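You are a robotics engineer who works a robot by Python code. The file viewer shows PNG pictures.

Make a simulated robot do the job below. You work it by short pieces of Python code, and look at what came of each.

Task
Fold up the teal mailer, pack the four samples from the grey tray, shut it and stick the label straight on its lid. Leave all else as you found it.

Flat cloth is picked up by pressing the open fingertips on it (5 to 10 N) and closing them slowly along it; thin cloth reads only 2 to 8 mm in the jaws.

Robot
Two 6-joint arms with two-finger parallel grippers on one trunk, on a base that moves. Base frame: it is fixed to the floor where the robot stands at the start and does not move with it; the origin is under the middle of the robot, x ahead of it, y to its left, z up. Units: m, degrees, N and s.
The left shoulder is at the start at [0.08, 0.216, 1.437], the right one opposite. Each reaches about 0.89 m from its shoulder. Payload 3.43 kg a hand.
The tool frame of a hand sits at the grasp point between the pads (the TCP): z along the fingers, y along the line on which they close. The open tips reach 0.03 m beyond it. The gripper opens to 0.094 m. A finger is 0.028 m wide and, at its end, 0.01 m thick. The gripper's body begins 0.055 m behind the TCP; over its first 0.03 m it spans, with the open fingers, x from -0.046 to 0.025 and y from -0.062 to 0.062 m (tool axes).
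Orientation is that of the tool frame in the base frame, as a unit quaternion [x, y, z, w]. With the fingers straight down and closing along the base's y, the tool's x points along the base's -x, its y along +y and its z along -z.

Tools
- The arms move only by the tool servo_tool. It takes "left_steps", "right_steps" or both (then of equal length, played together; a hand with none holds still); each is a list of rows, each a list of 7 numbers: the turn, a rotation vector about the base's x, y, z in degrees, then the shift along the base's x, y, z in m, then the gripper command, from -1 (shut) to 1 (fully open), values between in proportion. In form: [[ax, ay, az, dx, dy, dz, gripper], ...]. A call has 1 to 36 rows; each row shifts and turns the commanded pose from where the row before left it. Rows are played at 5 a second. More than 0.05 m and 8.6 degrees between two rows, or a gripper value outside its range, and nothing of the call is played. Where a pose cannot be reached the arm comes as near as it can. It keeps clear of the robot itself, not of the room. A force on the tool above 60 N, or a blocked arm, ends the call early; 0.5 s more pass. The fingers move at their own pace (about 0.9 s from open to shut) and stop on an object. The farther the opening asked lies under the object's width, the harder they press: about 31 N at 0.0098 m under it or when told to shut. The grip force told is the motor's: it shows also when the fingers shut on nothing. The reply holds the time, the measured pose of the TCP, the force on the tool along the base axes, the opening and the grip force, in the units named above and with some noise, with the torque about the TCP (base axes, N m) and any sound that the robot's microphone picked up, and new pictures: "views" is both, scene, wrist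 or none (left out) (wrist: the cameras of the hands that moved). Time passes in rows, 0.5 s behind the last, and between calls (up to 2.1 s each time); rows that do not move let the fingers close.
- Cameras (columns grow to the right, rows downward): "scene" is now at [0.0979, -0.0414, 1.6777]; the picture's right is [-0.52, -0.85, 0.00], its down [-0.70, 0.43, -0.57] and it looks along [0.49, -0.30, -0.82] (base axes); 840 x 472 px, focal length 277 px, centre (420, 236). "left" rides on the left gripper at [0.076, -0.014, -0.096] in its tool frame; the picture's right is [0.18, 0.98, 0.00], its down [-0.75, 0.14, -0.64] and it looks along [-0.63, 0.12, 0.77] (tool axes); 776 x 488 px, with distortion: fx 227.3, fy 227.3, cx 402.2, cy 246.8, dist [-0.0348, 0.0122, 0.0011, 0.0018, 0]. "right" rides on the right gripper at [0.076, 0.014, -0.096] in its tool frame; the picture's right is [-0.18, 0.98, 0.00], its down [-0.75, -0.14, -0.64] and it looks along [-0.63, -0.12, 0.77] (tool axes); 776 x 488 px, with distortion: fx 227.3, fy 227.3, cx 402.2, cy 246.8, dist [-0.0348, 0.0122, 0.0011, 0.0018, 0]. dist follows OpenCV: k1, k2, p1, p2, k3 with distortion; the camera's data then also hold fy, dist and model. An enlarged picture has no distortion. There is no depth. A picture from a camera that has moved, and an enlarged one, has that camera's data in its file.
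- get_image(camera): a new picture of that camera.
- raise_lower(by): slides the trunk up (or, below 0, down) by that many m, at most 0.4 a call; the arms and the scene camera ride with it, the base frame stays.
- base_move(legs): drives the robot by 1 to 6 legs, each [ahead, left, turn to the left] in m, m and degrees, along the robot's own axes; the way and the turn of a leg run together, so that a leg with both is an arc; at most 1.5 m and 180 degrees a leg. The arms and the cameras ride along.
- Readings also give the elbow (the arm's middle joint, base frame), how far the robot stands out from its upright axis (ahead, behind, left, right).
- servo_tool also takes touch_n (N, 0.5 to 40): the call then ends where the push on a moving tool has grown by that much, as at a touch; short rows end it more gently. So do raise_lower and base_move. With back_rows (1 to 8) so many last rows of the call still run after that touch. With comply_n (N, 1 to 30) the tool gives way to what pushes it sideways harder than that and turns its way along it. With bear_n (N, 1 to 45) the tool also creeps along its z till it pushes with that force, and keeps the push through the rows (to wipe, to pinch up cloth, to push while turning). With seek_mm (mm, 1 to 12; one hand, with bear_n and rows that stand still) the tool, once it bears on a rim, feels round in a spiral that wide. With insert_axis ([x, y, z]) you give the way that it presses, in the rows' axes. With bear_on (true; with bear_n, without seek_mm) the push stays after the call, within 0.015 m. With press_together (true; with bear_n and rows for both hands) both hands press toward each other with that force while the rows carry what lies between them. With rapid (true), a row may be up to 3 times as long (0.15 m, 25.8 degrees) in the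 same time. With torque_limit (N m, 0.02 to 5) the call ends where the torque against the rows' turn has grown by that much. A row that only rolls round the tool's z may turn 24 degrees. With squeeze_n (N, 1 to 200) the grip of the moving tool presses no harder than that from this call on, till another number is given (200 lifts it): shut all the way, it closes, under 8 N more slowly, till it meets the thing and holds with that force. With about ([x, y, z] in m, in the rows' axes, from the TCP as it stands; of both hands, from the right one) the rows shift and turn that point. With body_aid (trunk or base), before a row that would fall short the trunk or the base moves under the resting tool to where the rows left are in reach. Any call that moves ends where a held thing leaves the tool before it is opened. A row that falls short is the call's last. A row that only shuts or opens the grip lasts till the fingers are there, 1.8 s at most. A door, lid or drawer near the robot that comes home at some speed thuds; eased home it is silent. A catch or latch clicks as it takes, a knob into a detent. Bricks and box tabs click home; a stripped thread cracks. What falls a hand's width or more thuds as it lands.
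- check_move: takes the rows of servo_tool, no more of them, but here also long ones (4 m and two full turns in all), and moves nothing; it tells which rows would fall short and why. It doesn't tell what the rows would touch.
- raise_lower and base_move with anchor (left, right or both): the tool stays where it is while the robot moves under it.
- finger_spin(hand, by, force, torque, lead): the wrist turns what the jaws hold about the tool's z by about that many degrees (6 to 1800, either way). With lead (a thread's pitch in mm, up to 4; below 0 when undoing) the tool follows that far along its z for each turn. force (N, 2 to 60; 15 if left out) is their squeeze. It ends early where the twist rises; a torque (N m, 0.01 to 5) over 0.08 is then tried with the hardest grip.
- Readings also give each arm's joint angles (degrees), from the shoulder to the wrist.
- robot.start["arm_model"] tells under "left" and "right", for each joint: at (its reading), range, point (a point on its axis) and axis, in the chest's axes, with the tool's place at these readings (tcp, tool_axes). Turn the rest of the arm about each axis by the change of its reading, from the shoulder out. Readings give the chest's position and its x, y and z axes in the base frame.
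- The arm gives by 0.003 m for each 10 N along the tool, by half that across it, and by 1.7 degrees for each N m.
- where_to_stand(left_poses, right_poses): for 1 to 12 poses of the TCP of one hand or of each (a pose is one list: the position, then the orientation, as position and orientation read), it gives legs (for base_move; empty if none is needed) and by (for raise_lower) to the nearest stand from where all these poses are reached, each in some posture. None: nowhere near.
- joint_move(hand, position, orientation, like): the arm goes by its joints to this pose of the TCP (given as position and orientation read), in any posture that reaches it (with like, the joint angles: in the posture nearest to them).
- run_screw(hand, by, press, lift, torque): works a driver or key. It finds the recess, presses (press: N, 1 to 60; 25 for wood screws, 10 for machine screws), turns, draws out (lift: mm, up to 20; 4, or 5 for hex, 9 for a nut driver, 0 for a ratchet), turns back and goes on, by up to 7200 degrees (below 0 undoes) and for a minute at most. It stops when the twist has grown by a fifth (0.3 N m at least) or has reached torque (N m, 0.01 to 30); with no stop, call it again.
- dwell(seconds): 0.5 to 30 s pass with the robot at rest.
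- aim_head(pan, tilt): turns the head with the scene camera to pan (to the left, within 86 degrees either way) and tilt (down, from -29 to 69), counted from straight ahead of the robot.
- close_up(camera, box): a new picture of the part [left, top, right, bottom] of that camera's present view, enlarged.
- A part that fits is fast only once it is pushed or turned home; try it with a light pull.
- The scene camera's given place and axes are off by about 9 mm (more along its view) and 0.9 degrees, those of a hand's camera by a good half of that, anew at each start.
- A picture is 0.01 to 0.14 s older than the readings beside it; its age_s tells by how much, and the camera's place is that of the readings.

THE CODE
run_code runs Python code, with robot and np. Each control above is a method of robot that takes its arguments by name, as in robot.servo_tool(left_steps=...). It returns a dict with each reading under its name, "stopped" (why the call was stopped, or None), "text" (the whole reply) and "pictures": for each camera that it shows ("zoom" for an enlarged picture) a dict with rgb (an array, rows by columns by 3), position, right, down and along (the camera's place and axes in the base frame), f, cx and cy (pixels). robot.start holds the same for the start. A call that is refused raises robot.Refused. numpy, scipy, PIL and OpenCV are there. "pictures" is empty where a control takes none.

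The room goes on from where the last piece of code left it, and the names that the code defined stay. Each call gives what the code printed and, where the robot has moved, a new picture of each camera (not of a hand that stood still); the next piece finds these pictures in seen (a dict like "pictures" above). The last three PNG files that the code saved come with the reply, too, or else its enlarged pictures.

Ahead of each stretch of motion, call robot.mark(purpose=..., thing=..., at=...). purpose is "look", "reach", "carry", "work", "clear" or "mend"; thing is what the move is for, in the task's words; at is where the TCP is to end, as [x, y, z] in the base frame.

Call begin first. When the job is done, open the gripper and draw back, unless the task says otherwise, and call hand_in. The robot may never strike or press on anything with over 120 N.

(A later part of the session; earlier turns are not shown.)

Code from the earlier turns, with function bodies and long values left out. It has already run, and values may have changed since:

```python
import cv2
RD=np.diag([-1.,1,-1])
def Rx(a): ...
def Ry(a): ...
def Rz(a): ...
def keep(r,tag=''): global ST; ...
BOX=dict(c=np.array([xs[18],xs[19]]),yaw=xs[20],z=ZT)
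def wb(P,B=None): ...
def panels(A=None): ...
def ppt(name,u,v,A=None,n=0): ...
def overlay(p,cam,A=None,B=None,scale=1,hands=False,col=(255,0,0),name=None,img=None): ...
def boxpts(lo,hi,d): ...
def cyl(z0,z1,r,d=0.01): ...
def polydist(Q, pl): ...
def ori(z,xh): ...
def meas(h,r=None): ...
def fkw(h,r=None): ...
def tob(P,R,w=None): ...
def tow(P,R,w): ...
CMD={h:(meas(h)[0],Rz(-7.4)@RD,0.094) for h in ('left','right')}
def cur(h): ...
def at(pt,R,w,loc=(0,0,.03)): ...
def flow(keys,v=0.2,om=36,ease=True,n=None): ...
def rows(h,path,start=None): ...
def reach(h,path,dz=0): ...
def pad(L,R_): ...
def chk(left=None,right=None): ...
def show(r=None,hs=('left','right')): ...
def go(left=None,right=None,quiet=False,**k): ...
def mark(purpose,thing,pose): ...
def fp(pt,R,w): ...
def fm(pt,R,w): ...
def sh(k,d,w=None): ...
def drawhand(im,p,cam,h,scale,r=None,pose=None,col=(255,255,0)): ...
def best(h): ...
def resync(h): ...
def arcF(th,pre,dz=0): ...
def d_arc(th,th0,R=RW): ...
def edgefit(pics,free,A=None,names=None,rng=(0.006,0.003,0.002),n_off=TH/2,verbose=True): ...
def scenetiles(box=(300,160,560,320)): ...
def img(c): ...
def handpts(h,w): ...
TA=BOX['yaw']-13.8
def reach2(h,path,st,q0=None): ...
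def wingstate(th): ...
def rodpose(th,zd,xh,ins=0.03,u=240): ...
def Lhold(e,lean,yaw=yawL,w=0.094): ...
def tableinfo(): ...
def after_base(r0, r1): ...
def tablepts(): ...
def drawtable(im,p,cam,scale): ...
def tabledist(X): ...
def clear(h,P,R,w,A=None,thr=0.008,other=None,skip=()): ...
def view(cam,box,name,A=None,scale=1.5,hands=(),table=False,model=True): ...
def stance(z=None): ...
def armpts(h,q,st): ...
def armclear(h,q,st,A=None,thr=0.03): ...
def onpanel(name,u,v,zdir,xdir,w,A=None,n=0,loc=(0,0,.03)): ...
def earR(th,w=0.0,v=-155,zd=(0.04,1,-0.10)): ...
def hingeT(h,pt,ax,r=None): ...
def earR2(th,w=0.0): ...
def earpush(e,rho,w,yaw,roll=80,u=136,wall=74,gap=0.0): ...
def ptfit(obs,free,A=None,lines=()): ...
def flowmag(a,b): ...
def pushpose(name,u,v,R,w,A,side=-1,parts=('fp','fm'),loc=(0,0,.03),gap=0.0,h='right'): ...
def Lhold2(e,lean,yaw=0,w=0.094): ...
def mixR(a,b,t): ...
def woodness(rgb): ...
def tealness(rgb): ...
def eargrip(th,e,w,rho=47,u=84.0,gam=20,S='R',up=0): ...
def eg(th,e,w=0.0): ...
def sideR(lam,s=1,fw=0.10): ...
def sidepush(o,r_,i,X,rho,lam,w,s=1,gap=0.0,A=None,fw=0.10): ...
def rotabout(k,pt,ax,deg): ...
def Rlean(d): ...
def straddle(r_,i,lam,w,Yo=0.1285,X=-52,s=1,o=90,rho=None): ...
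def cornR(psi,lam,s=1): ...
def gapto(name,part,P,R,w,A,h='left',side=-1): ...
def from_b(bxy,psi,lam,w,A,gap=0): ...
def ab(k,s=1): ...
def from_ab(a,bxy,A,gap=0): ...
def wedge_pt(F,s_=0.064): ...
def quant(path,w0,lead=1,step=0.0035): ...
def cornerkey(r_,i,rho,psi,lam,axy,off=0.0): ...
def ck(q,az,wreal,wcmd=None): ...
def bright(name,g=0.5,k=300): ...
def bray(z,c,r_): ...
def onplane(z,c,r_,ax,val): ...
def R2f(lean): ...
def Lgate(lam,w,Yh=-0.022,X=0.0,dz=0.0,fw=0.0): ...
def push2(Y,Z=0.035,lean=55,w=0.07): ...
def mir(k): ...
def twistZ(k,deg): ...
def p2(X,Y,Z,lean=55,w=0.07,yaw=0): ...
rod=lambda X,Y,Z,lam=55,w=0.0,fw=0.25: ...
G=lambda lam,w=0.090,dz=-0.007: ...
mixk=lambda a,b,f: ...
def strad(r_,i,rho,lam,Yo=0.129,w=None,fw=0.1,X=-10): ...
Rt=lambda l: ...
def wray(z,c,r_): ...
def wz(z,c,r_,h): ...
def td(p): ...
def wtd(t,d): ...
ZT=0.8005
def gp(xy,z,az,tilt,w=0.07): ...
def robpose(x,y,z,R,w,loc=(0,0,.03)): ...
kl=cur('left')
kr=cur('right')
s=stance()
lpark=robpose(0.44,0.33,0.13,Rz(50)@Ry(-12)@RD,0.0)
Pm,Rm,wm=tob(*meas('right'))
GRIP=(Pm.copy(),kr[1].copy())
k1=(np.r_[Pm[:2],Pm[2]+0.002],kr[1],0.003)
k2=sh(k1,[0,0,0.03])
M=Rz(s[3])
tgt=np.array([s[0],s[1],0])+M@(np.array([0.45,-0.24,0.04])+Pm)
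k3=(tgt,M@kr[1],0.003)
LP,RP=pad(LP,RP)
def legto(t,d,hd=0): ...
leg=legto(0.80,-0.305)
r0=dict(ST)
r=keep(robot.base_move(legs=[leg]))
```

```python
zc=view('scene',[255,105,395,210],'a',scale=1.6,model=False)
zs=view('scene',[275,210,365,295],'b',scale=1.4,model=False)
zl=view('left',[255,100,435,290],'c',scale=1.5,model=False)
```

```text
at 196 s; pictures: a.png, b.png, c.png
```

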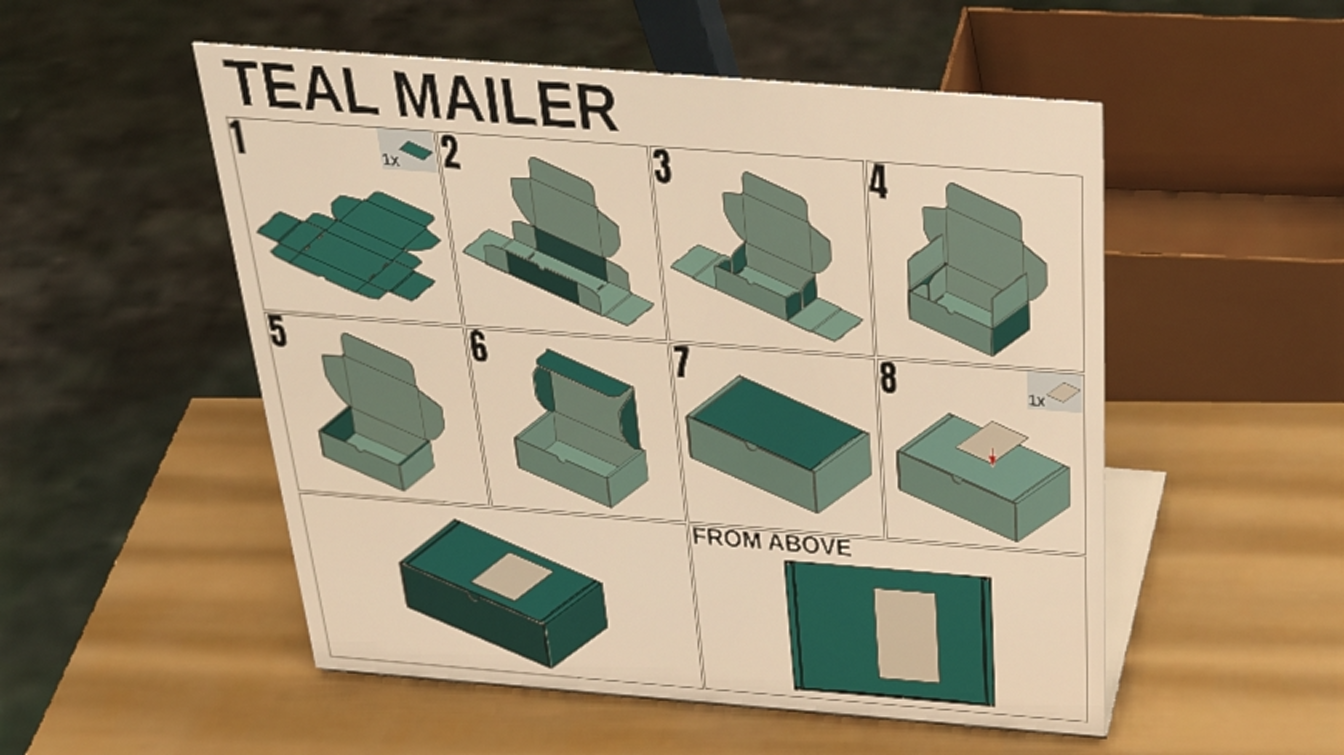

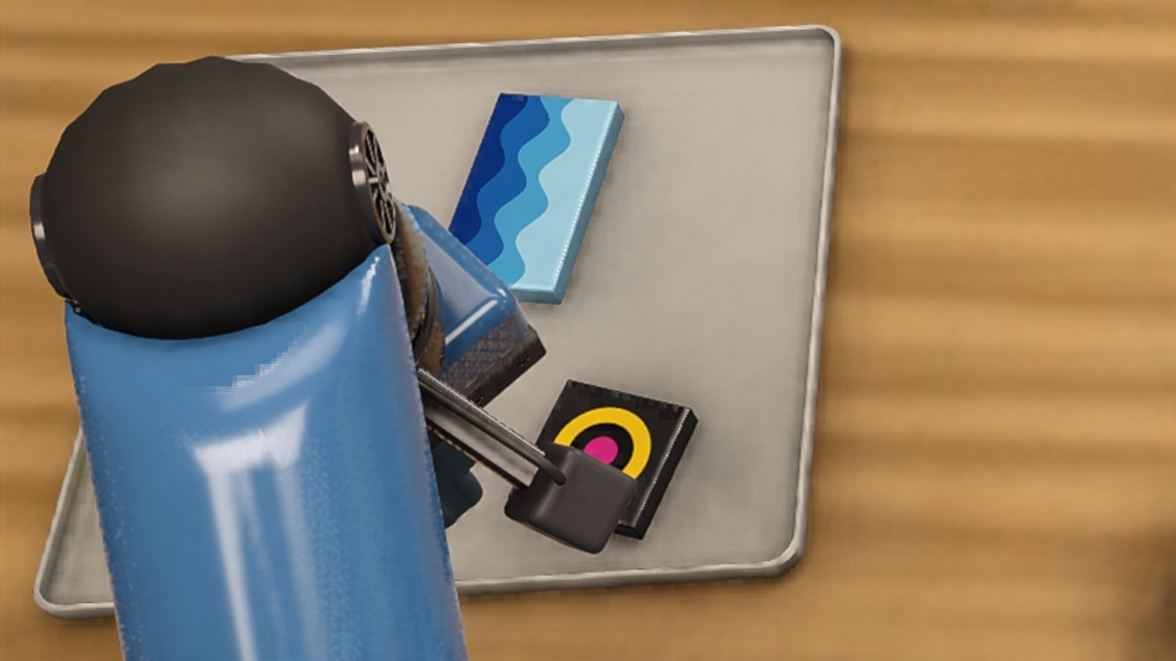

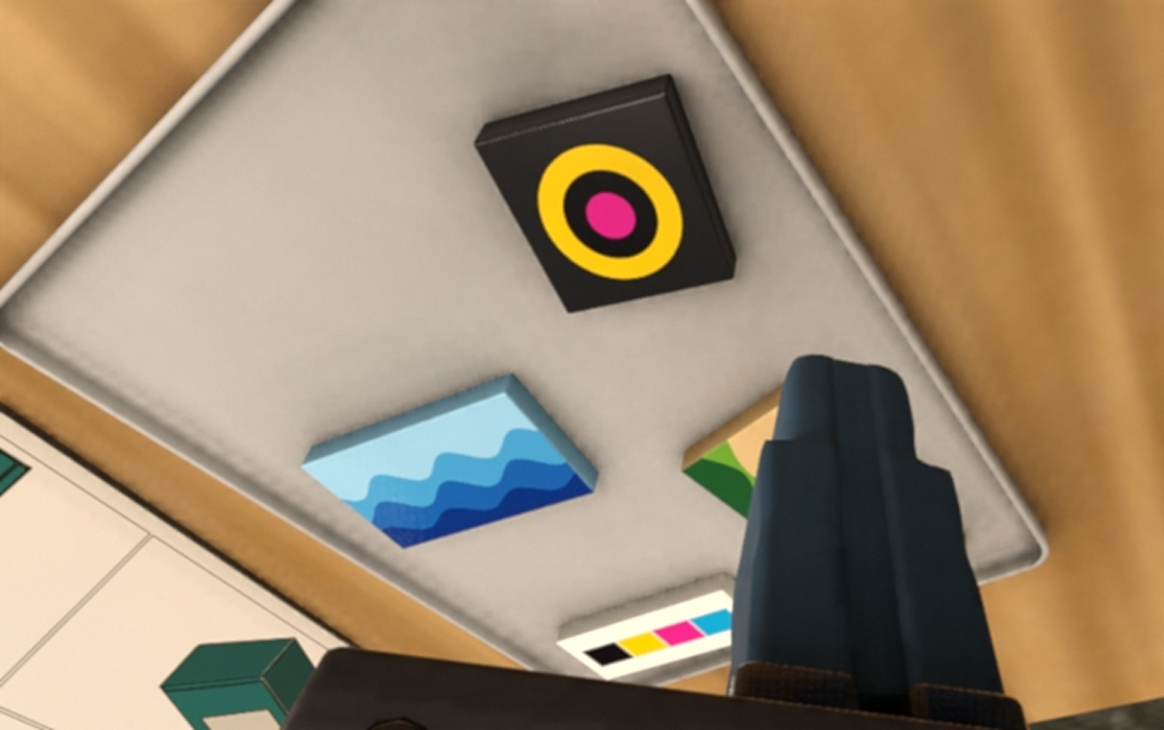

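```python
def tri2(*obs):
    Am=np.zeros((3,3));b=np.zeros(3);rs=[wray(*o) for o in obs]
    for o,d in rs: Pm_=np.eye(3)-np.outer(d,d)/(d@d);Am+=Pm_;b+=Pm_@o
    p=np.linalg.solve(Am,b);return p,max(np.linalg.norm(np.cross(p-o,d))/np.linalg.norm(d) for o,d in rs)
for n,a,b in [('blue FL',(500,94),(404,547)),('blue FR',(617,101),(303,465)),('blue NR',(554,290),(506,391)),('blue NR bottom',(561,303),(513,374)),('black FL',(569,380),(570,311)),('black FR',(688,408),(476,145)),('black FR bottom',(698,421),(485,125)),('black c',(602,452),(611,215))]:
    p,e=tri2((zs,*a),(zl,*b));print(n,td(p).round(4),round(p[2]-ZT,4),round(e,4))
Hm=cv2.getPerspectiveTransform(np.float32([(785,560),(991,577),(995,706),(795,690)]),np.float32([(126.4,83.2),(-126.4,83.2),(-126.4,-83.2),(126.4,-83.2)]))
LB=cv2.perspectiveTransform(np.float32([[(875,588),(935,593),(939,682),(879,678)]]),Hm)[0];print(LB.round(1),LB.mean(0))
for h in (0.013,0.016):
    print(h,'blue',[td(wz(zl,c,r_,ZT+h)).round(4) for c,r_ in ((404,547),(303,465),(506,391),(593,491))])
    print(h,'black',[td(wz(zl,c,r_,ZT+h)).round(4) for c,r_ in ((570,311),(476,145),(665,91),(732,277))])
    print(h,'white',[td(wz(zl,c,r_,ZT+h)).round(4) for c,r_ in ((606,680),(558,642),(722,590))],'green',td(wz(zl,684,469,ZT+h)).round(4))
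```

```text
blue FL [1.2071 0.3731] 0.0123 0.0002
blue FR [1.1542 0.3707] 0.0106 0.0001
blue NR [1.1652 0.2755] 0.0048 0.0002
blue NR bottom [1.1634 0.2724] -0.0012 0.0002
black FL [1.1508 0.2335] 0.002 0.0
black FR [1.0932 0.2134] 0.0147 0.0008
black FR bottom [1.0927 0.2139] 0.0027 0.0003
black c [1.1325 0.2028] -0.004 0.0003
[[ 17.7  57.3]
 [-56.4  57.2]
 [-56.5 -57.4]
 [ 19.1 -58.4]] [-19.0273  -0.3175]
0.013 blue [array([1.2064, 0.3722]), array([1.1529, 0.3676]), array([1.1611, 0.2685]), array([1.215, 0.274])]
0.013 black [array([1.1458, 0.2261]), array([1.0931, 0.2137]), array([1.1056, 0.1599]), array([1.1589, 0.1734])]
0.013 white [array([1.3338, 0.3635]), array([1.294 , 0.3619]), array([1.2926, 0.2634])] green [1.2209 0.2343]
0.016 blue [array([1.2042, 0.3683]), array([1.1515, 0.3637]), array([1.1595, 0.2659]), array([1.2128, 0.2714])]
0.016 black [array([1.1444, 0.2241]), array([1.0924, 0.2119]), array([1.1048, 0.1588]), array([1.1574, 0.1721])]
0.016 white [array([1.33  , 0.3597]), array([1.2907, 0.3581]), array([1.2893, 0.2609])] green [1.2185 0.2322]
at 196 s; pictures: none, as the robot has not moved
```

```python
Pm,Rm,_=meas('right');Pm=best('right')
yaw=np.degrees(np.arctan2(*(Rm@GRIP[1].T)[[1,0],0]))
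BOX['yaw']=yaw;BOX['c']=Pm[:2]-Rz(yaw)[:2,:2]@GRIP[0][:2];print(BOX,td(BOX['c']),stance())
def tpose(t,d,z,az,tilt,w):
    return tob(np.r_[wtd(t,d),ZT+z]-Rz(TA+az)@Ry(-tilt)@RD@np.array([0,0,.03]),Rz(TA+az)@Ry(-tilt)@RD,w)
kr=cur('right');print(kr[0])
kd=(np.r_[kr[0][:2],0.0408],kr[1],kr[2])
rrest=at([-0.02,-0.25,0.115],sideR(14,-1,0.12),0.035)
RP=flow([kr,sh(kd,[0,0,0.004])],v=0.08)+[kd]
RP2=[sh(kd,[0,0,0],0.036)]*3+flow([sh(kd,[0,0,0],0.036),sh(kd,[0,0,0.085],0.036),at([-0.012,-0.16,0.11],mixR(kd[1],rrest[1],0.5),0.035),rrest],v=0.17)
gpre=tpose(1.265,0.194,0.05,104,5,0.08)
LP=flow([cur('left'),tpose(1.24,0.185,0.10,90,7,0.07),gpre],v=0.15,om=36)
print(len(RP),len(RP2),len(LP))
chk(LP,RP+RP2)
```

```text
{'c': array([ 0.6245, -0.1905]), 'yaw': np.float64(-20.509176646240853), 'z': 0.8005} [0.5665 0.1391] (np.float64(-0.44748222757201317), np.float64(0.2410943563809391), 1.3911, np.float64(0.009176646240852904))
[-0.0075 -0.1214  0.0795]
4 11 9
L 15 {'bad': [], 'lo': array([  14.,    3.,   78.,   -8., -111.,   36.]), 'hi': array([ 27.,  22., 118.,  -5., -99.,  76.]), 'step': np.float64(7.0)}
R 15 {'bad': [(10, 0.9), (11, 5.6), (12, 7.3), (13, 6.8), (14, 5.6)], 'lo': array([  22.,    5.,   93.,   -0., -115.,  -39.]), 'hi': array([ 46.,  19., 107.,  16., -99., -22.]), 'step': np.float64(7.0)}
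right hand would fall short: row 13 (row 13: joint 5 at its end (1 is at the shoulder); short by 0.021 m and 2.0 degrees; the last pose is in reach with the trunk moved by 0.05 m; with body_aid the robot looks for a place from which the rows are in reach)
at 196 s; pictures: scene
```

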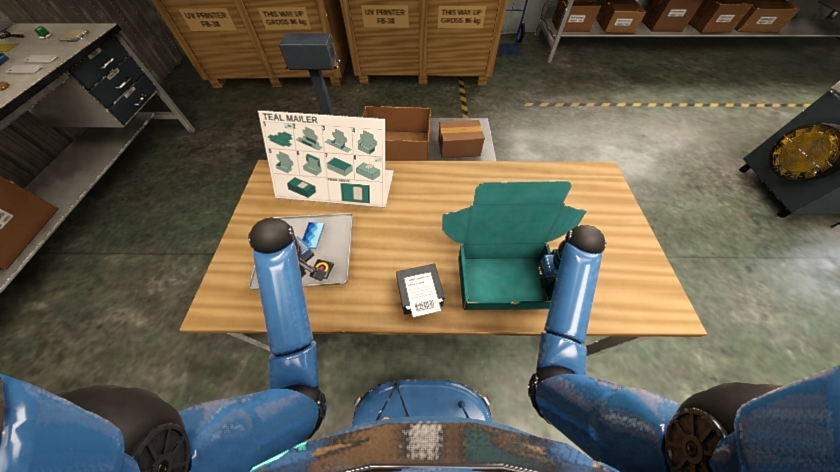

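```python
rrest=at([0.0,-0.24,0.115],sideR(0,-1,0.35),0.035)
RP2=[sh(kd,[0,0,0],0.036)]*3+flow([sh(kd,[0,0,0],0.036),sh(kd,[0,0,0.082],0.036),at([-0.005,-0.16,0.11],mixR(kd[1],rrest[1],0.6),0.035),rrest],v=0.17)
LP_,RP_=pad(LP,RP+RP2)
chk(LP_,RP_)
mark('carry','teal mailer',kd)
r=go(right=RP)
mark('reach','green sample',gpre)
r=go(LP,RP2)
zl=view('left',[240,60,560,300],'c',scale=1.5,model=False)
z1=view('scene',[430,170,610,320],'a',scale=1.3,model=True)
```

```text
L 15 {'bad': [], 'lo': array([  14.,    3.,   78.,   -8., -111.,   36.]), 'hi': array([ 27.,  22., 118.,  -5., -99.,  76.]), 'step': np.float64(7.0)}
R 15 {'bad': [], 'lo': array([  22.,    4.,   94.,   -0., -113.,  -39.]), 'hi': array([ 43.,   8., 112.,  13., -99., -22.]), 'step': np.float64(6.0)}
every row is in reach
left tcp [-13.  562.  159.5] tip [ -8.9 566.7 130.2] err [ 0.1 -1.2  0.7] [-0.1 -0.2  0.2] w 0.0002 fg 24.5 F [0.1 0.1 0. ] M [0.01 0.03 0.03]
right tcp [  -8.8 -123.2   41. ] tip [  -8.8 -123.5   11. ] err [-1.4 -1.8  0.2] [-0.   0.1  0.1] w 0.0131 fg 30.7 F [ 0.1 -0.6  0.4] M [ 0.11 -0.02  0.06]
t 197.7 chest z 1.391 stopped: None ["right joints allow a turn about the tool's z of: [190.0, -150.0]", 'stops so far: 1, the hardest at 82 N']
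left tcp [ 60.  692.9  80.8] tip [ 59.2 695.6  50.9] err [-0.9 -2.5  0.9] [0.2 0.3 0.2] w 0.0803 fg 0.1 F [ 0.1 -0.7  0.2] M [0.01 0.01 0.02]
right tcp [ -10.8 -241.4  142.5] tip [  -1.  -241.6  114.1] err [-0.9 -1.4 -0.8] [-0.4  0.3  0. ] w 0.035 fg 0.1 F [ 0.1 -0.1  0.5] M [-0.02  0.   -0.01]
t 200.6 chest z 1.391 stopped: None ["left joints allow a turn about the tool's z of: [240.0, -90.0]", "right joints allow a turn about the tool's z of: [210.0, -130.0]", 'stops so far: 1, the hardest at 82 N']
at 201 s; pictures: scene, right, left, c.png, a.png
```

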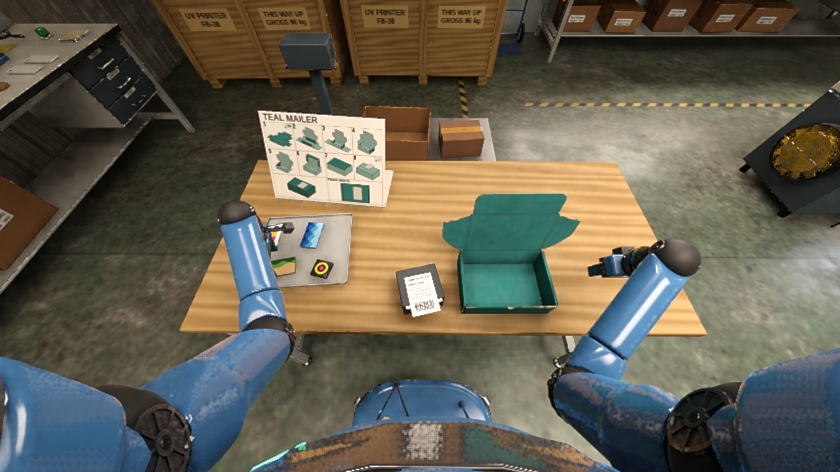

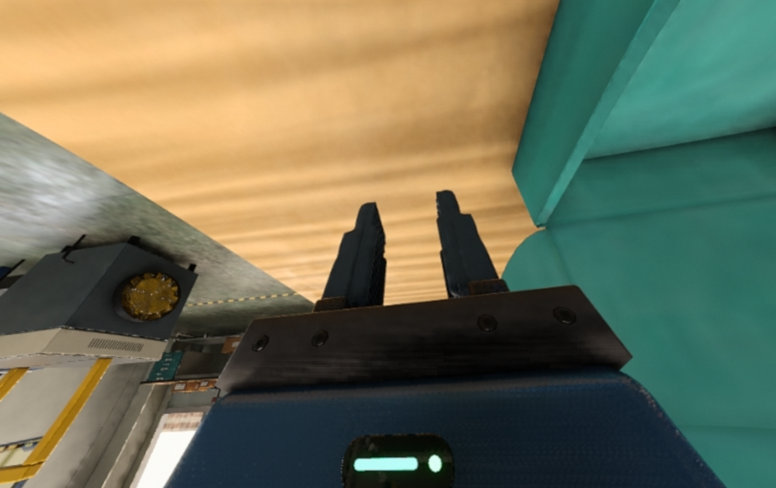

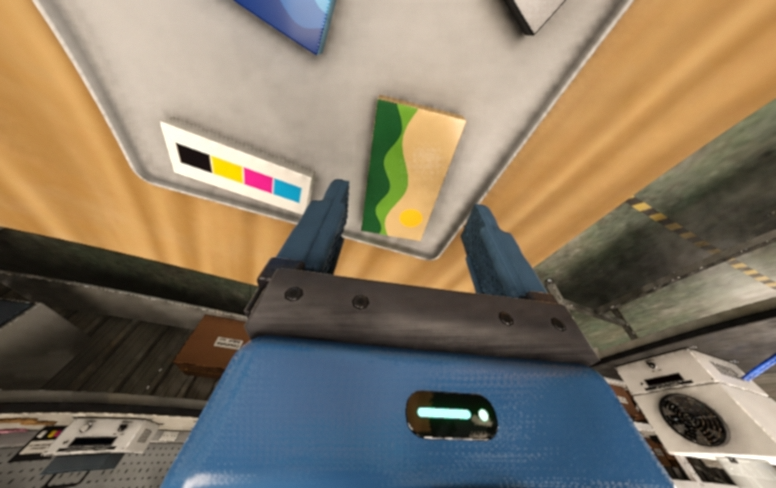

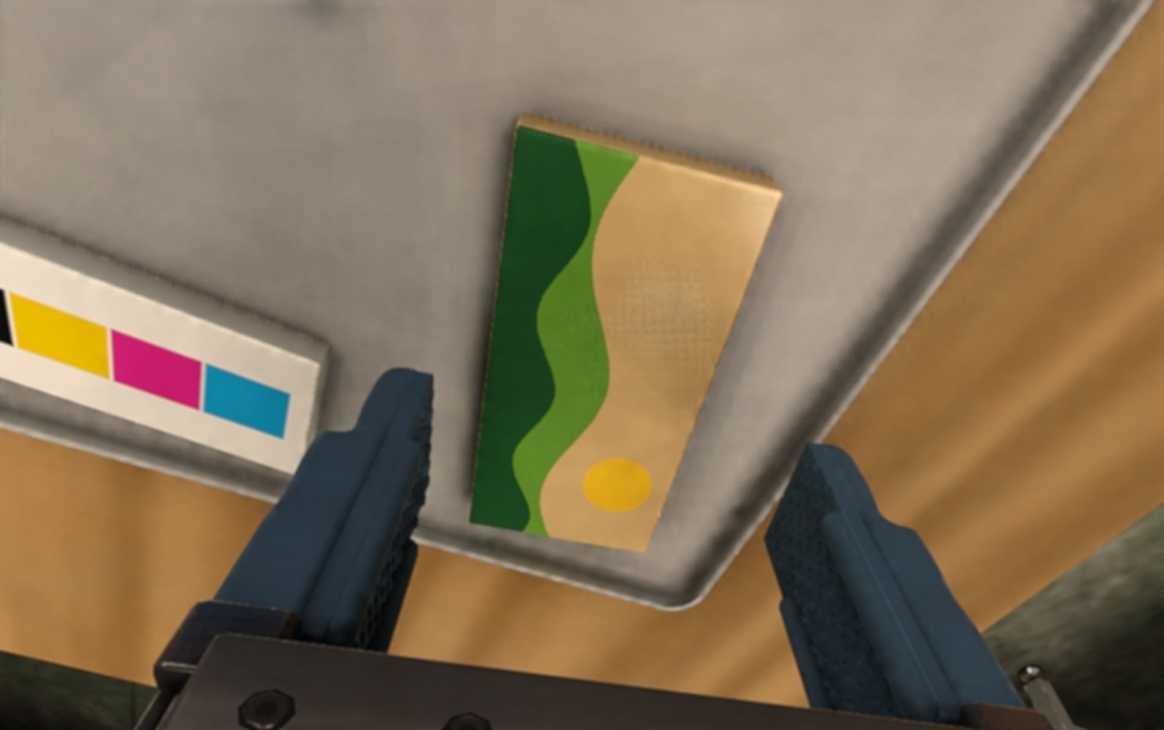

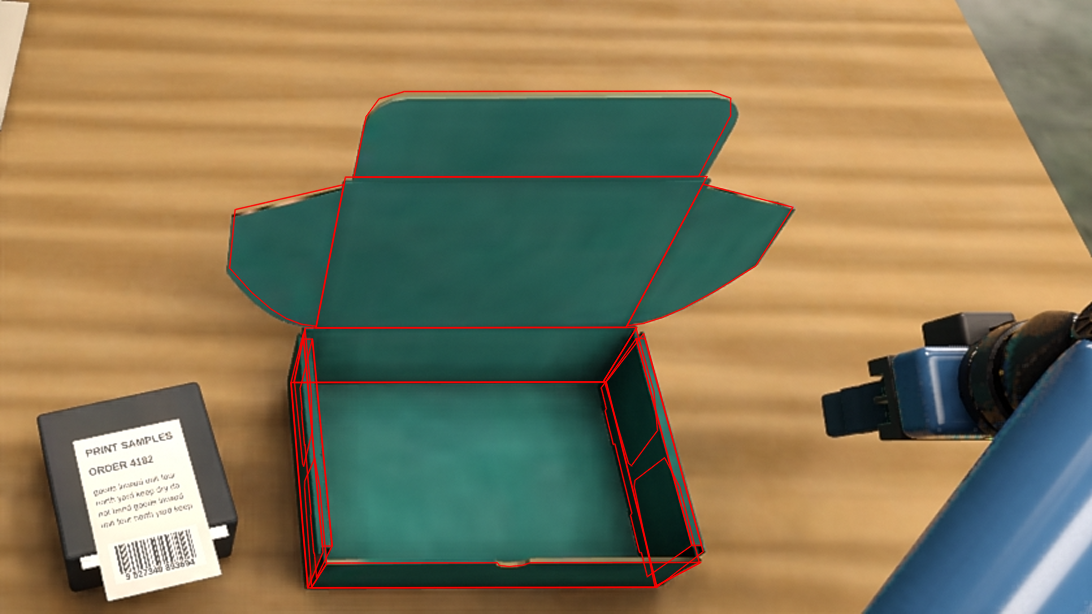

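```python
zf=view('left',None,'b',scale=1.0,model=False)
for h in (0.010,0.013,0.016):
    Q=np.array([td(wz(zl,c,r_,ZT+h)) for c,r_ in ((518,127),(780,196),(645,551),(471,521))])
    L=(Q[3]-Q[0]+Q[2]-Q[1])/2;W=(Q[0]-Q[1]+Q[3]-Q[2])/2
    print(h,'green',Q[0].round(4),Q.mean(0).round(4),np.linalg.norm(L).round(4),np.linalg.norm(W).round(4),np.degrees(np.arctan2(L[0],L[1])).round(1),np.degrees(np.arctan2(W[0],W[1])).round(1))
    print('  white',[td(wz(zf,c,r_,ZT+h)).round(4) for c,r_ in ((161,122),(174,172))],[td(wz(zl,c,r_,ZT+h)).round(4) for c,r_ in ((319,362),)],'blue NL',td(wz(zf,318,54,ZT+h)).round(4))
```

```text
0.01 green [1.2217 0.2358] [1.2696 0.1946] 0.1115 0.0586 103.1 12.8
  white [array([1.2973, 0.3662]), array([1.3378, 0.3666])] [array([1.2947, 0.2646])] blue NL [1.2153 0.2747]
0.013 green [1.221  0.2358] [1.268  0.1953] 0.1095 0.0575 103.1 12.8
  white [array([1.2952, 0.3638]), array([1.335 , 0.3642])] [array([1.2927, 0.264 ])] blue NL [1.2148 0.274 ]
0.016 green [1.2203 0.2358] [1.2664 0.1961] 0.1074 0.0564 103.1 12.8
  white [array([1.2931, 0.3615]), array([1.3322, 0.3618])] [array([1.2906, 0.2635])] blue NL [1.2142 0.2733]
at 201 s; pictures: b.png
```

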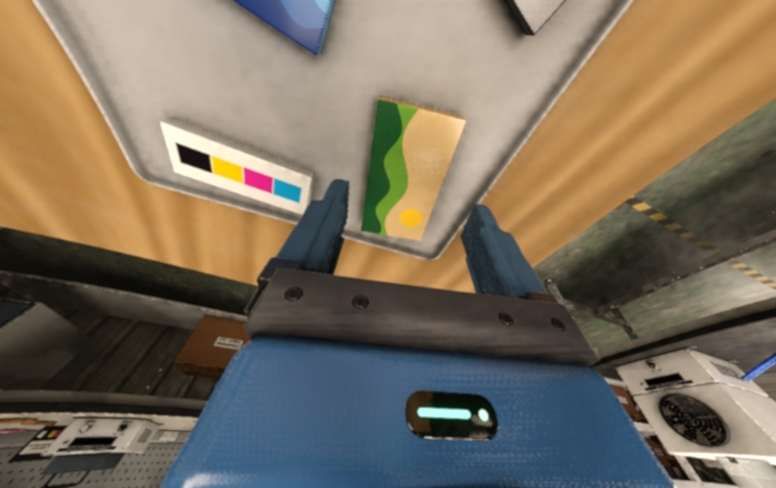

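```python
SAMP={'green':(1.268,0.1953,103,5,0.0575),'blue':(1.184,0.3206,-4.8,15,0.054),'white':(1.3137,0.3135,1.3,15,0.040),'black':(1.1258,0.1933,-13.5,5,0.0545)}
def gz(n): return 0.0037+0.014*np.sin(np.radians(SAMP[n][3]))
def pickpose(n,dz=0,w=None):
    t,d,az,tl,wd=SAMP[n];return tpose(t+0.002,d+0.001,gz(n)+dz,az,tl,w if w is not None else wd+0.022)
def placepose(n,X,Y,dz,w): return at([X,Y,gz(n)+dz],Ry(-SAMP[n][3])@RD,w)
def carrypath(n,X,Y,dz):
    wd=SAMP[n][4]-0.006;k0=pickpose(n,0,wd);ke=placepose(n,X,Y,dz,wd)
    mid=lambda f,Xm,Ym,Z:at([Xm,Ym,Z],mixR(k0[1],ke[1],f),wd)
    t0=k0[0]+k0[1][:,2]*.03
    keys=[k0,sh(k0,[0,0,0.025]),mid(0.2,t0[0]*0.8,t0[1]-0.09,0.085),mid(0.65,0.01,0.33,0.112),mid(0.95,X,max(Y+0.06,0.085),0.112),mid(1,X,Y+0.003,0.075),sh(ke,[0,0,0.008])]
    return flow(keys,v=0.21,om=38)+[sh(ke,[0,0,0.002]),ke]
def held_clear(n,path):
    L={'green':.11,'blue':.1,'white':.1,'black':.055}[n];out=[]
    k0=pickpose(n);t,d,az,tl,wd=SAMP[n]
    c=wb(np.r_[wtd(t,d),ZT+0.003]);Mz=Rz(TA+az-BOX['yaw'])
    pts=np.array([c+Mz@np.array([a*L/2,b*wd/2,z]) for a in np.linspace(-1,1,12) for b in np.linspace(-1,1,7) for z in (0,.01)]);loc=(pts-k0[0])@k0[1]
    PN=panels()
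    for i,k in enumerate(path):
        X=loc@k[1].T+k[0]
        dm=min(polydist((X-t_)@Rp,pl).min() for nm,(pl,Rp,t_) in PN.items() if nm!='base')
        c_=clear('left',*k,thr=0.008,other=cur('right'),skip=('base',));c_={a:b for a,b in c_.items() if 'table' not in a}
        if dm<0.012 or c_: out.append((i,round(dm*1e3),c_))
    return out
PC=carrypath('green',0.0,0.052,0.0003)
print(len(PC),held_clear('green',PC))
PD=flow([cur('left'),pickpose('green',0.012),pickpose('green')],v=0.09)
chk(PD+PC)
```

```text
24 [(23, 24, {'body-rL': 7.9})]
L 27 {'bad': [], 'lo': array([ -49.,    7.,   54.,   -5., -114.,   49.]), 'hi': array([ 27.,  31., 110.,  -4., -82.,  75.]), 'step': np.float64(9.0)}
every row is in reach
at 201 s; pictures: scene
```

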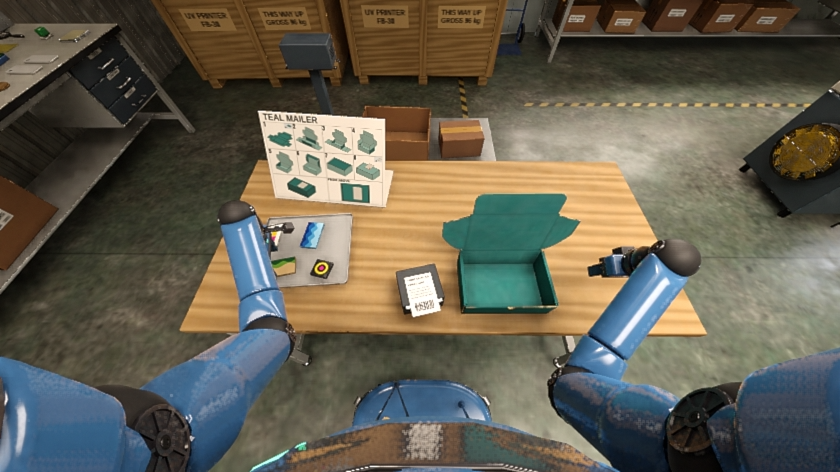

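```python
def pick(n):
    wd=SAMP[n][4]
    PD=flow([cur('left'),pickpose(n,0.012),pickpose(n)],v=0.09)
    mark('reach',n+' sample',PD[-1])
    r=go(PD+[pickpose(n,0,wd-0.006)]*2)
    return abs(r['left_gripper_width']-wd)<0.005 and r['left_finger_force']>6 and not r['stopped']
if pick('green'):
    mark('carry','green sample',PC[-1]); r=go(PC)
z1=view('scene',[430,170,610,320],'a',scale=1.3,model=True)
```

```text
left tcp [ 62.8 697.8  35.6] tip [ 62.1 700.5   5.7] err [-0.3 -2.6  0.8] [0.1 0.2 0.3] w 0.0572 fg 16.1 F [0.3 0.2 0.9] M [ 0.02 -0.02 -0.01]
right tcp [ -10.7 -241.5  142.4] tip [  -1.  -241.7  114. ] err [-0.8 -1.5 -0.9] [-0.4  0.3  0. ] w 0.035 fg 0.1 F [-0.4 -0.6  0.5] M [ 0.   -0.01  0.01]
t 202.7 chest z 1.391 stopped: None ["left joints allow a turn about the tool's z of: [240.0, -90.0]", 'stops so far: 1, the hardest at 82 N']
left tcp [-3.3 49.2 35.1] tip [-0.6 49.2  5.2] err [-0.7 -2.8 -0. ] [ 0.1 -0.2  0.2] w 0.0572 fg 16.5 F [-0.4  0.4 -0.3] M [ 0.   -0.03 -0.04]
right tcp [ -10.8 -241.5  142.4] tip [  -1.1 -241.7  114. ] err [-0.9 -1.5 -0.9] [-0.4  0.4  0. ] w 0.035 fg 0.1 F [ 0.1 -0.2  0.3] M [-0.01  0.04 -0.01]
t 207.8 chest z 1.391 stopped: None ["left joints allow a turn about the tool's z of: [220.0, -120.0]", 'stops so far: 1, the hardest at 82 N']
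at 208 s; pictures: scene, left, a.png
```

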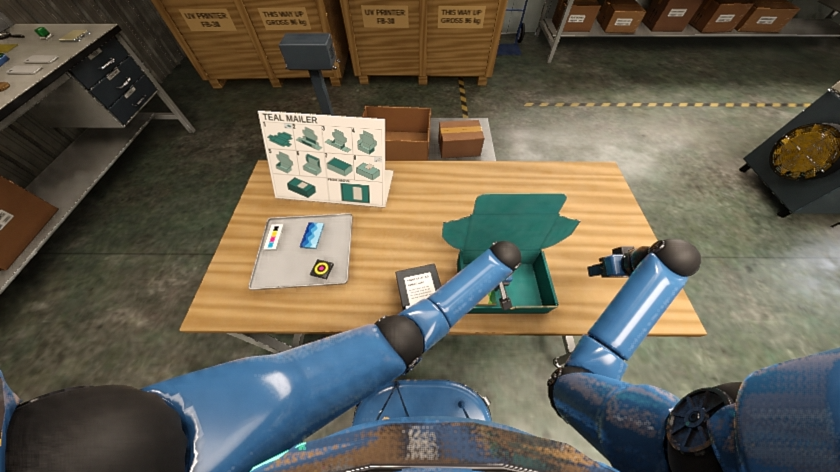

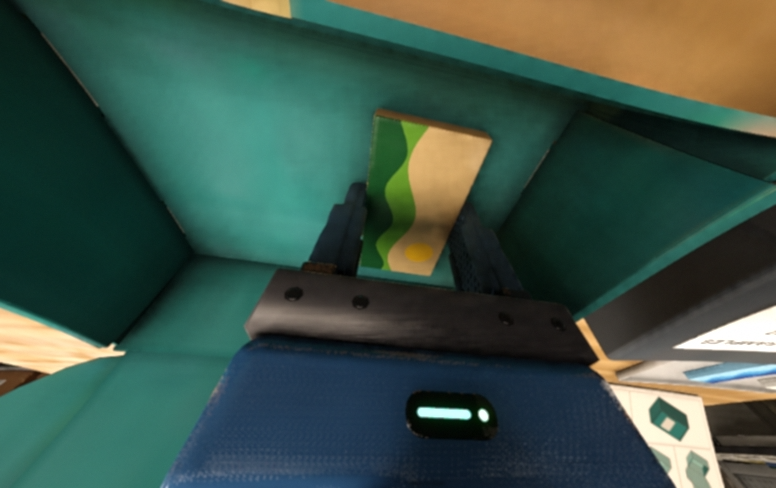

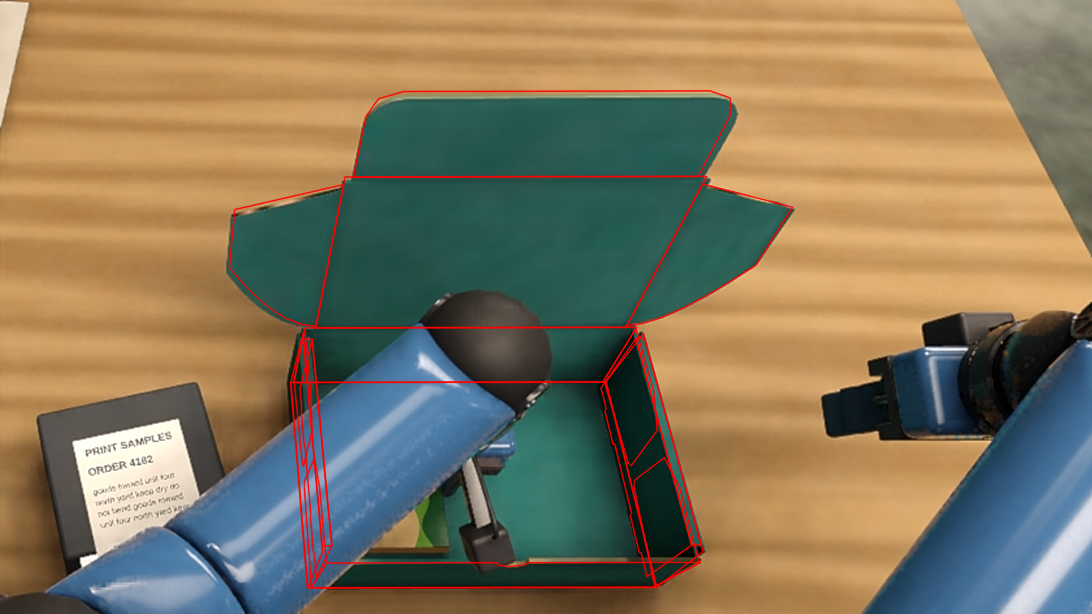

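```python
def returnpath(n,wopen):
    k0=cur('left');k0=(k0[0],k0[1],wopen);ke=pickpose(n,0.012);te=ke[0]+ke[1][:,2]*.03;t0=k0[0]+k0[1][:,2]*.03
    mid=lambda f,Xm,Ym,Z,w:at([Xm,Ym,Z],mixR(k0[1],ke[1],f),w)
    keys=[k0,mid(0,t0[0],t0[1]+0.002,0.06,wopen),mid(0.1,t0[0],max(t0[1]+0.045,0.06),0.108,wopen),mid(0.5,0.3*te[0],0.33,0.112,ke[2]),mid(0.9,0.9*te[0],te[1]-0.07,0.08,ke[2]),mid(1,te[0],te[1]-0.004,0.042,ke[2]),ke]
    return [k0,k0]+quant(flow(keys,v=0.21,om=38),wopen,lead=1)
PRt=returnpath('blue',0.070)
print(len(PRt),[(i,c) for i,k in enumerate(PRt) for c in [clear('left',*k,thr=0.008,skip=('base',))] if [a for a in c if 'table' not in a]])
PC=carrypath('blue',0.0,-0.042,0.0003)
print(len(PC),held_clear('blue',PC))
chk(PRt+[pickpose('blue')]);print(reach('left',PRt+PC))
print(robot.check_move(left_steps=rows('left',[PC[-1]]))['text'])
```

```text
22 [(0, {'fp-table': 4.0, 'fm-table': 4.0, 'body-rL': 7.9}), (1, {'fp-table': 4.0, 'fm-table': 4.0, 'body-rL': 7.9})]
25 []
L 23 {'bad': [], 'lo': array([ -49.,   10.,   55.,   -5., -107.,  -25.]), 'hi': array([ 19.,  31., 105.,   6., -72.,  50.]), 'step': np.float64(10.0)}
every row is in reach
{'bad': [(46, 1.0)], 'lo': array([ -58.,    0.,   12.,  -15., -107.,  -25.]), 'hi': array([ 19.,  53., 116.,   6., -58.,  65.]), 'step': np.float64(13.0)}
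left hand would fall short: row 1 (row 1: the arm would meet the robot's body; short by 0.022 m and 2.0 degrees; no clear posture reaches the last pose from here; it does with the base 0.0 m ahead and -0.1 to the left; it does with the tool turned by [-27.0, 10.0, -8.0] degrees about the base axes; with body_aid the robot looks for a place from which the rows are in reach)
at 208 s; pictures: scene
```

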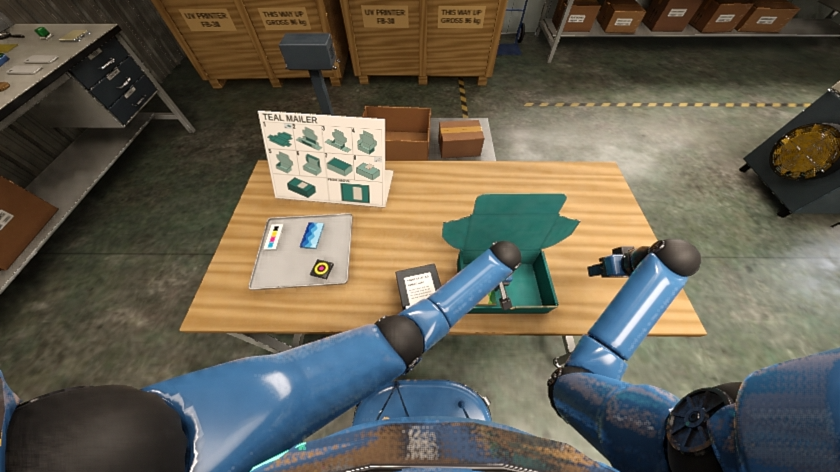

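```python
PAZ={'green':0,'blue':-90,'white':-90,'black':0}
def placepose(n,X,Y,dz,w): return at([X,Y,gz(n)+dz],Rz(PAZ[n])@Ry(-SAMP[n][3])@RD,w)
for tl in (15,20):
    SAMP['blue']=SAMP['blue'][:3]+(tl,)+SAMP['blue'][4:]
    for X,Y in ((0,-0.042),(-0.01,-0.042)):
        k=placepose('blue',X,Y,0,0.05)
        print(tl,X,Y,reach('left',[k]),clear('left',*k,thr=0.01,skip=('base',)),robot.check_move(left_steps=rows('left',[sh(k,[0,0,0.1]),k]))['text'])
```

```text
15 0 -0.042 {'bad': [], 'lo': array([-50.,  43.,  32.,  11., -64., -44.]), 'hi': array([-50.,  43.,  32.,  11., -64., -44.]), 'step': 0} {'fp-table': 3.7, 'fm-table': 3.7} every row is in reach
15 -0.01 -0.042 {'bad': [], 'lo': array([-51.,  40.,  37.,  10., -66., -43.]), 'hi': array([-51.,  40.,  37.,  10., -66., -43.]), 'step': 0} {'fp-table': 3.7, 'fm-table': 3.7} every row is in reach
20 0 -0.042 {'bad': [], 'lo': array([-49.,  38.,  40.,  15., -64., -46.]), 'hi': array([-49.,  38.,  40.,  15., -64., -46.]), 'step': 0} {'fp-table': 3.7, 'fm-table': 3.7} every row is in reach
20 -0.01 -0.042 {'bad': [], 'lo': array([-49.,  36.,  44.,  14., -65., -45.]), 'hi': array([-49.,  36.,  44.,  14., -65., -45.]), 'step': 0} {'fp-table': 3.7, 'fm-table': 3.7} every row is in reach
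at 208 s; pictures: scene
```

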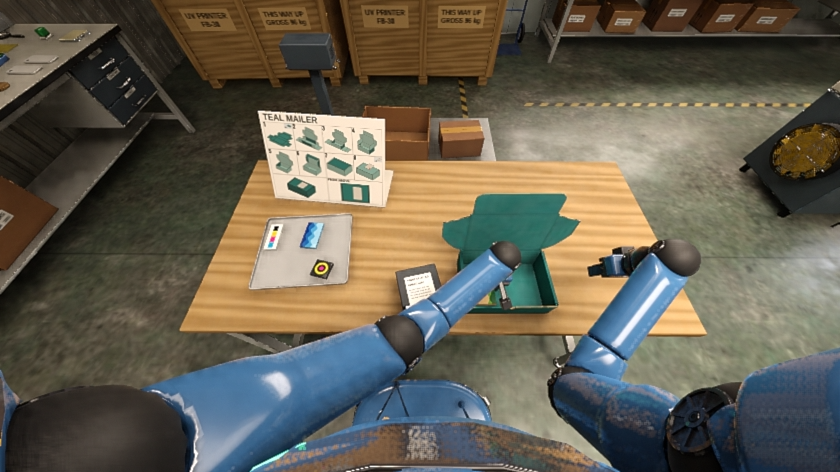

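```python
for n in ('blue','white'): SAMP[n]=SAMP[n][:3]+(17,)+SAMP[n][4:]
def pick(n):
    wd=SAMP[n][4]
    mark('reach',n+' sample',pickpose(n))
    return lambda r: abs(r['left_gripper_width']-wd)<0.005 and r['left_finger_force']>6 and not r['stopped']
def fetch(n,wopen,X,Y,dz,prev):
    wd=SAMP[n][4];PRt=returnpath(n,wopen)+[pickpose(n,0.004),pickpose(n)];PC=carrypath(n,X,Y,dz)
    hc=held_clear(n,PC);print('held',hc, reach('left',PRt+PC)['bad'])
    t=robot.check_move(left_steps=rows('left',PRt))['text'];print(t)
    if 'every row' not in t: return False
    mark('clear',prev+' sample',PRt[6]);r=go(PRt[:7],quiet=True)
    if r['stopped']: show();return False
    mark('reach',n+' sample',PRt[-1]);r=go(PRt[7:]+[pickpose(n,0,wd-0.006)]*2,quiet=True);show(hs=('left',))
    if r['stopped'] or abs(r['left_gripper_width']-wd)>0.005 or r['left_finger_force']<6: return False
    t=robot.check_move(left_steps=rows('left',PC))['text'];print(t)
    if 'every row' not in t: return False
    mark('carry',n+' sample',PC[-1]);r=go(PC,quiet=True);show(hs=('left',));return True
import copy
def fetch1(n,wopen,X,Y,dz):
    wd=SAMP[n][4];PRt=returnpath(n,wopen)+[pickpose(n,0.004),pickpose(n)];PC=carrypath(n,X,Y,dz)
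    hc=held_clear(n,PC);print('held',hc, reach('left',PRt+PC)['bad'])
    t=robot.check_move(left_steps=rows('left',PRt))['text'];print(t)
    if 'every row' not in t: return False
    mark('reach',n+' sample',PRt[-1]);r=go(PRt+[pickpose(n,0,wd-0.006)]*2,quiet=True);show(hs=('left',))
    if r['stopped'] or abs(r['left_gripper_width']-wd)>0.005 or r['left_finger_force']<6: return False
    t=robot.check_move(left_steps=rows('left',PC))['text'];print(t)
    if 'every row' not in t: return False
    mark('carry',n+' sample',PC[-1]);r=go(PC,quiet=True);show(hs=('left',));return True
print(fetch1('blue',0.070,-0.003,-0.040,0.0003))
```

```text
held [] []
every row is in reach
left tcp [178.9 618.   36.5] tip [187.7 617.3   7.8] err [ 0.4 -0.8  0. ] [-0.  -0.2  0.4] w 0.0544 fg 18.5 F [-0.9  0.7  1.1] M [-0.01  0.02  0.02]
t 214.2 chest z 1.391 stopped: None ["left joints allow a turn about the tool's z of: [140.0, -190.0]", 'stops so far: 1, the hardest at 82 N']
every row is in reach
left tcp [ -2.9 -33.4  36. ] tip [ -2.9 -42.3   7.3] err [ 0.1 -2.2 -0.8] [-0.2  0.1  0.2] w 0.0543 fg 19.0 F [-0.1 -0.1 -1.5] M [-0.04  0.03 -0.03]
t 219.4 chest z 1.391 stopped: None ["left joints allow a turn about the tool's z of: [120.0, -210.0]", 'stops so far: 1, the hardest at 82 N']
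True
at 219 s; pictures: scene, left
```

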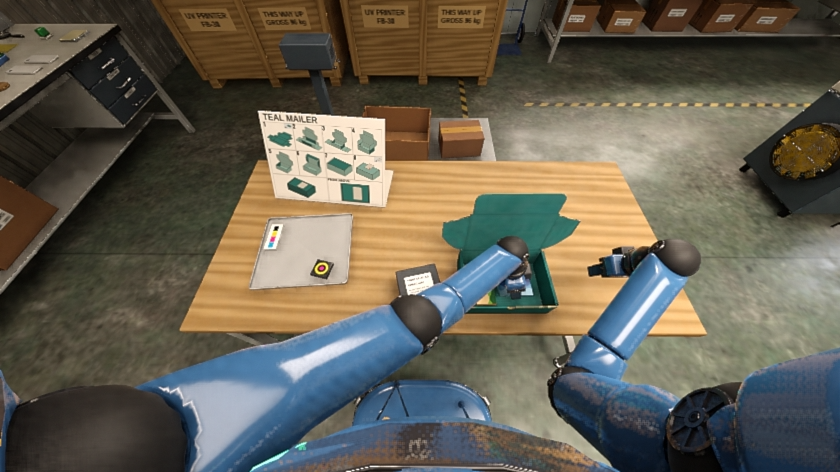

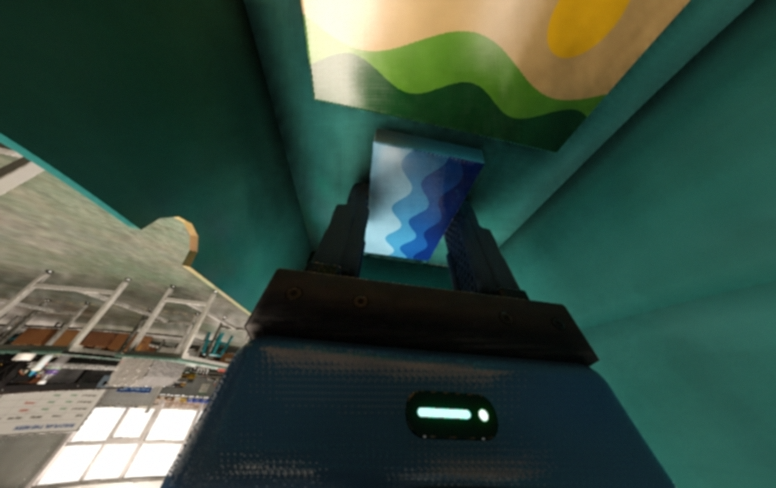

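```python
for h in (0.008,0.012):
    print(h,[td(wz(zf,c,r_,ZT+h)).round(4) for c,r_ in ((160,185),(220,200),(270,213),(350,236),(425,257))])
print([td(wz(zf,c,r_,ZT+0.003)).round(4) for c,r_ in ((165,180),(270,207),(360,232))])
zs=view('scene',[245,210,325,270],'b',scale=1.4,model=False)
```

```text
0.008 [array([1.3593, 0.3821]), array([1.354 , 0.3359]), array([1.3497, 0.2937]), array([1.345 , 0.2181]), array([1.339 , 0.1356])]
0.012 [array([1.3551, 0.3785]), array([1.3499, 0.3335]), array([1.3457, 0.2923]), array([1.3411, 0.2185]), array([1.3352, 0.138 ])]
[array([1.3567, 0.3811]), array([1.3472, 0.2959]), array([1.34, 0.21])]
at 219 s; pictures: b.png
```

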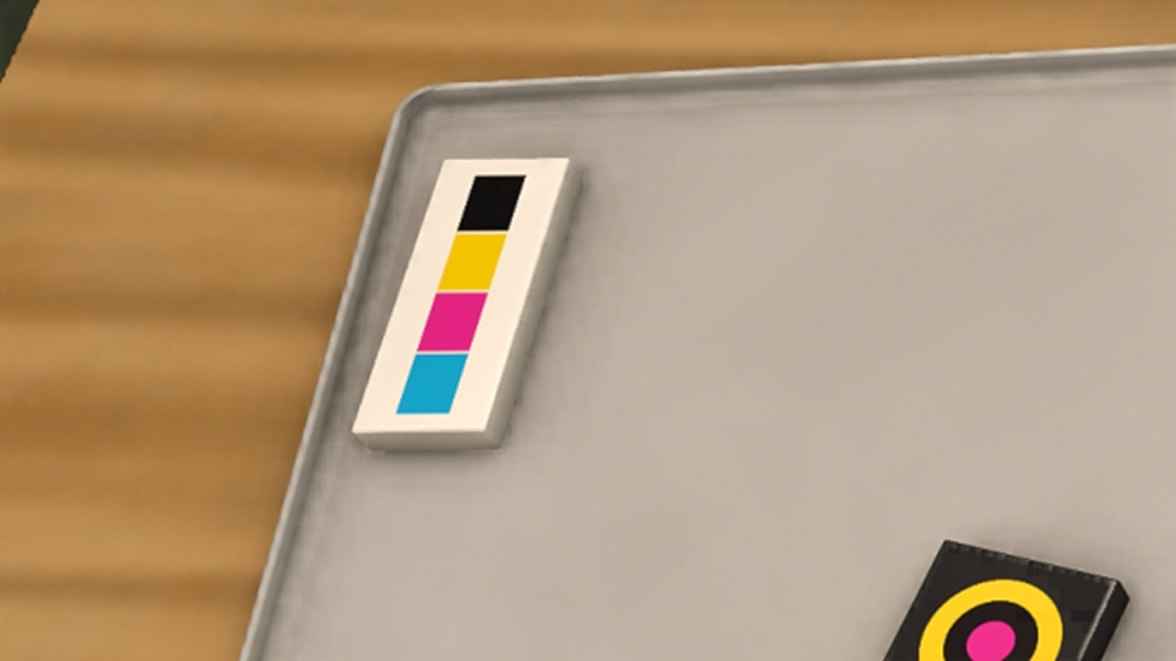

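```python
SAMP['white']=(1.3105-0.001,0.326,1.3,17,0.040)
_pp=pickpose
def pickpose(n,dz=0,w=None):
    t,d,az,tl,wd=SAMP[n];return tpose(t+0.002,d+0.001,gz(n)+dz,az,tl,w if w is not None else wd+(0.010 if n=='white' else 0.022))
PRt=returnpath('white',0.068)
PRt[-1]=sh(PRt[-1],[0,0,0.002])
chk(PRt)
mark('reach','white sample',pickpose('white'));r=go(PRt)
zl=view('left',[290,90,520,290],'c',scale=1.5,model=False)
zs=view('scene',[445,235,575,320],'b',scale=1.4,model=False)
```

```text
L 27 {'bad': [], 'lo': array([ -49.,    7.,   38.,    9., -101.,  -44.]), 'hi': array([ 30.,  41., 108.,  12., -65., -30.]), 'step': np.float64(12.0)}
every row is in reach
left tcp [184.1 741.3  50.6] tip [192.9 741.5  21.9] err [-0.7 -2.1  0.1] [ 0.1 -0.   0.2] w 0.0501 fg 0.1 F [-0.  -0.2  0.1] M [0.   0.04 0.01]
right tcp [ -10.9 -241.5  142.4] tip [  -1.2 -241.8  114. ] err [-1.  -1.5 -0.9] [-0.4  0.4 -0.1] w 0.035 fg 0.1 F [ 0.  -0.3  0.1] M [ 0.   -0.01  0.03]
t 225.8 chest z 1.391 stopped: None ["left joints allow a turn about the tool's z of: [140.0, -200.0]", 'stops so far: 1, the hardest at 82 N']
at 226 s; pictures: scene, left, c.png, b.png
```

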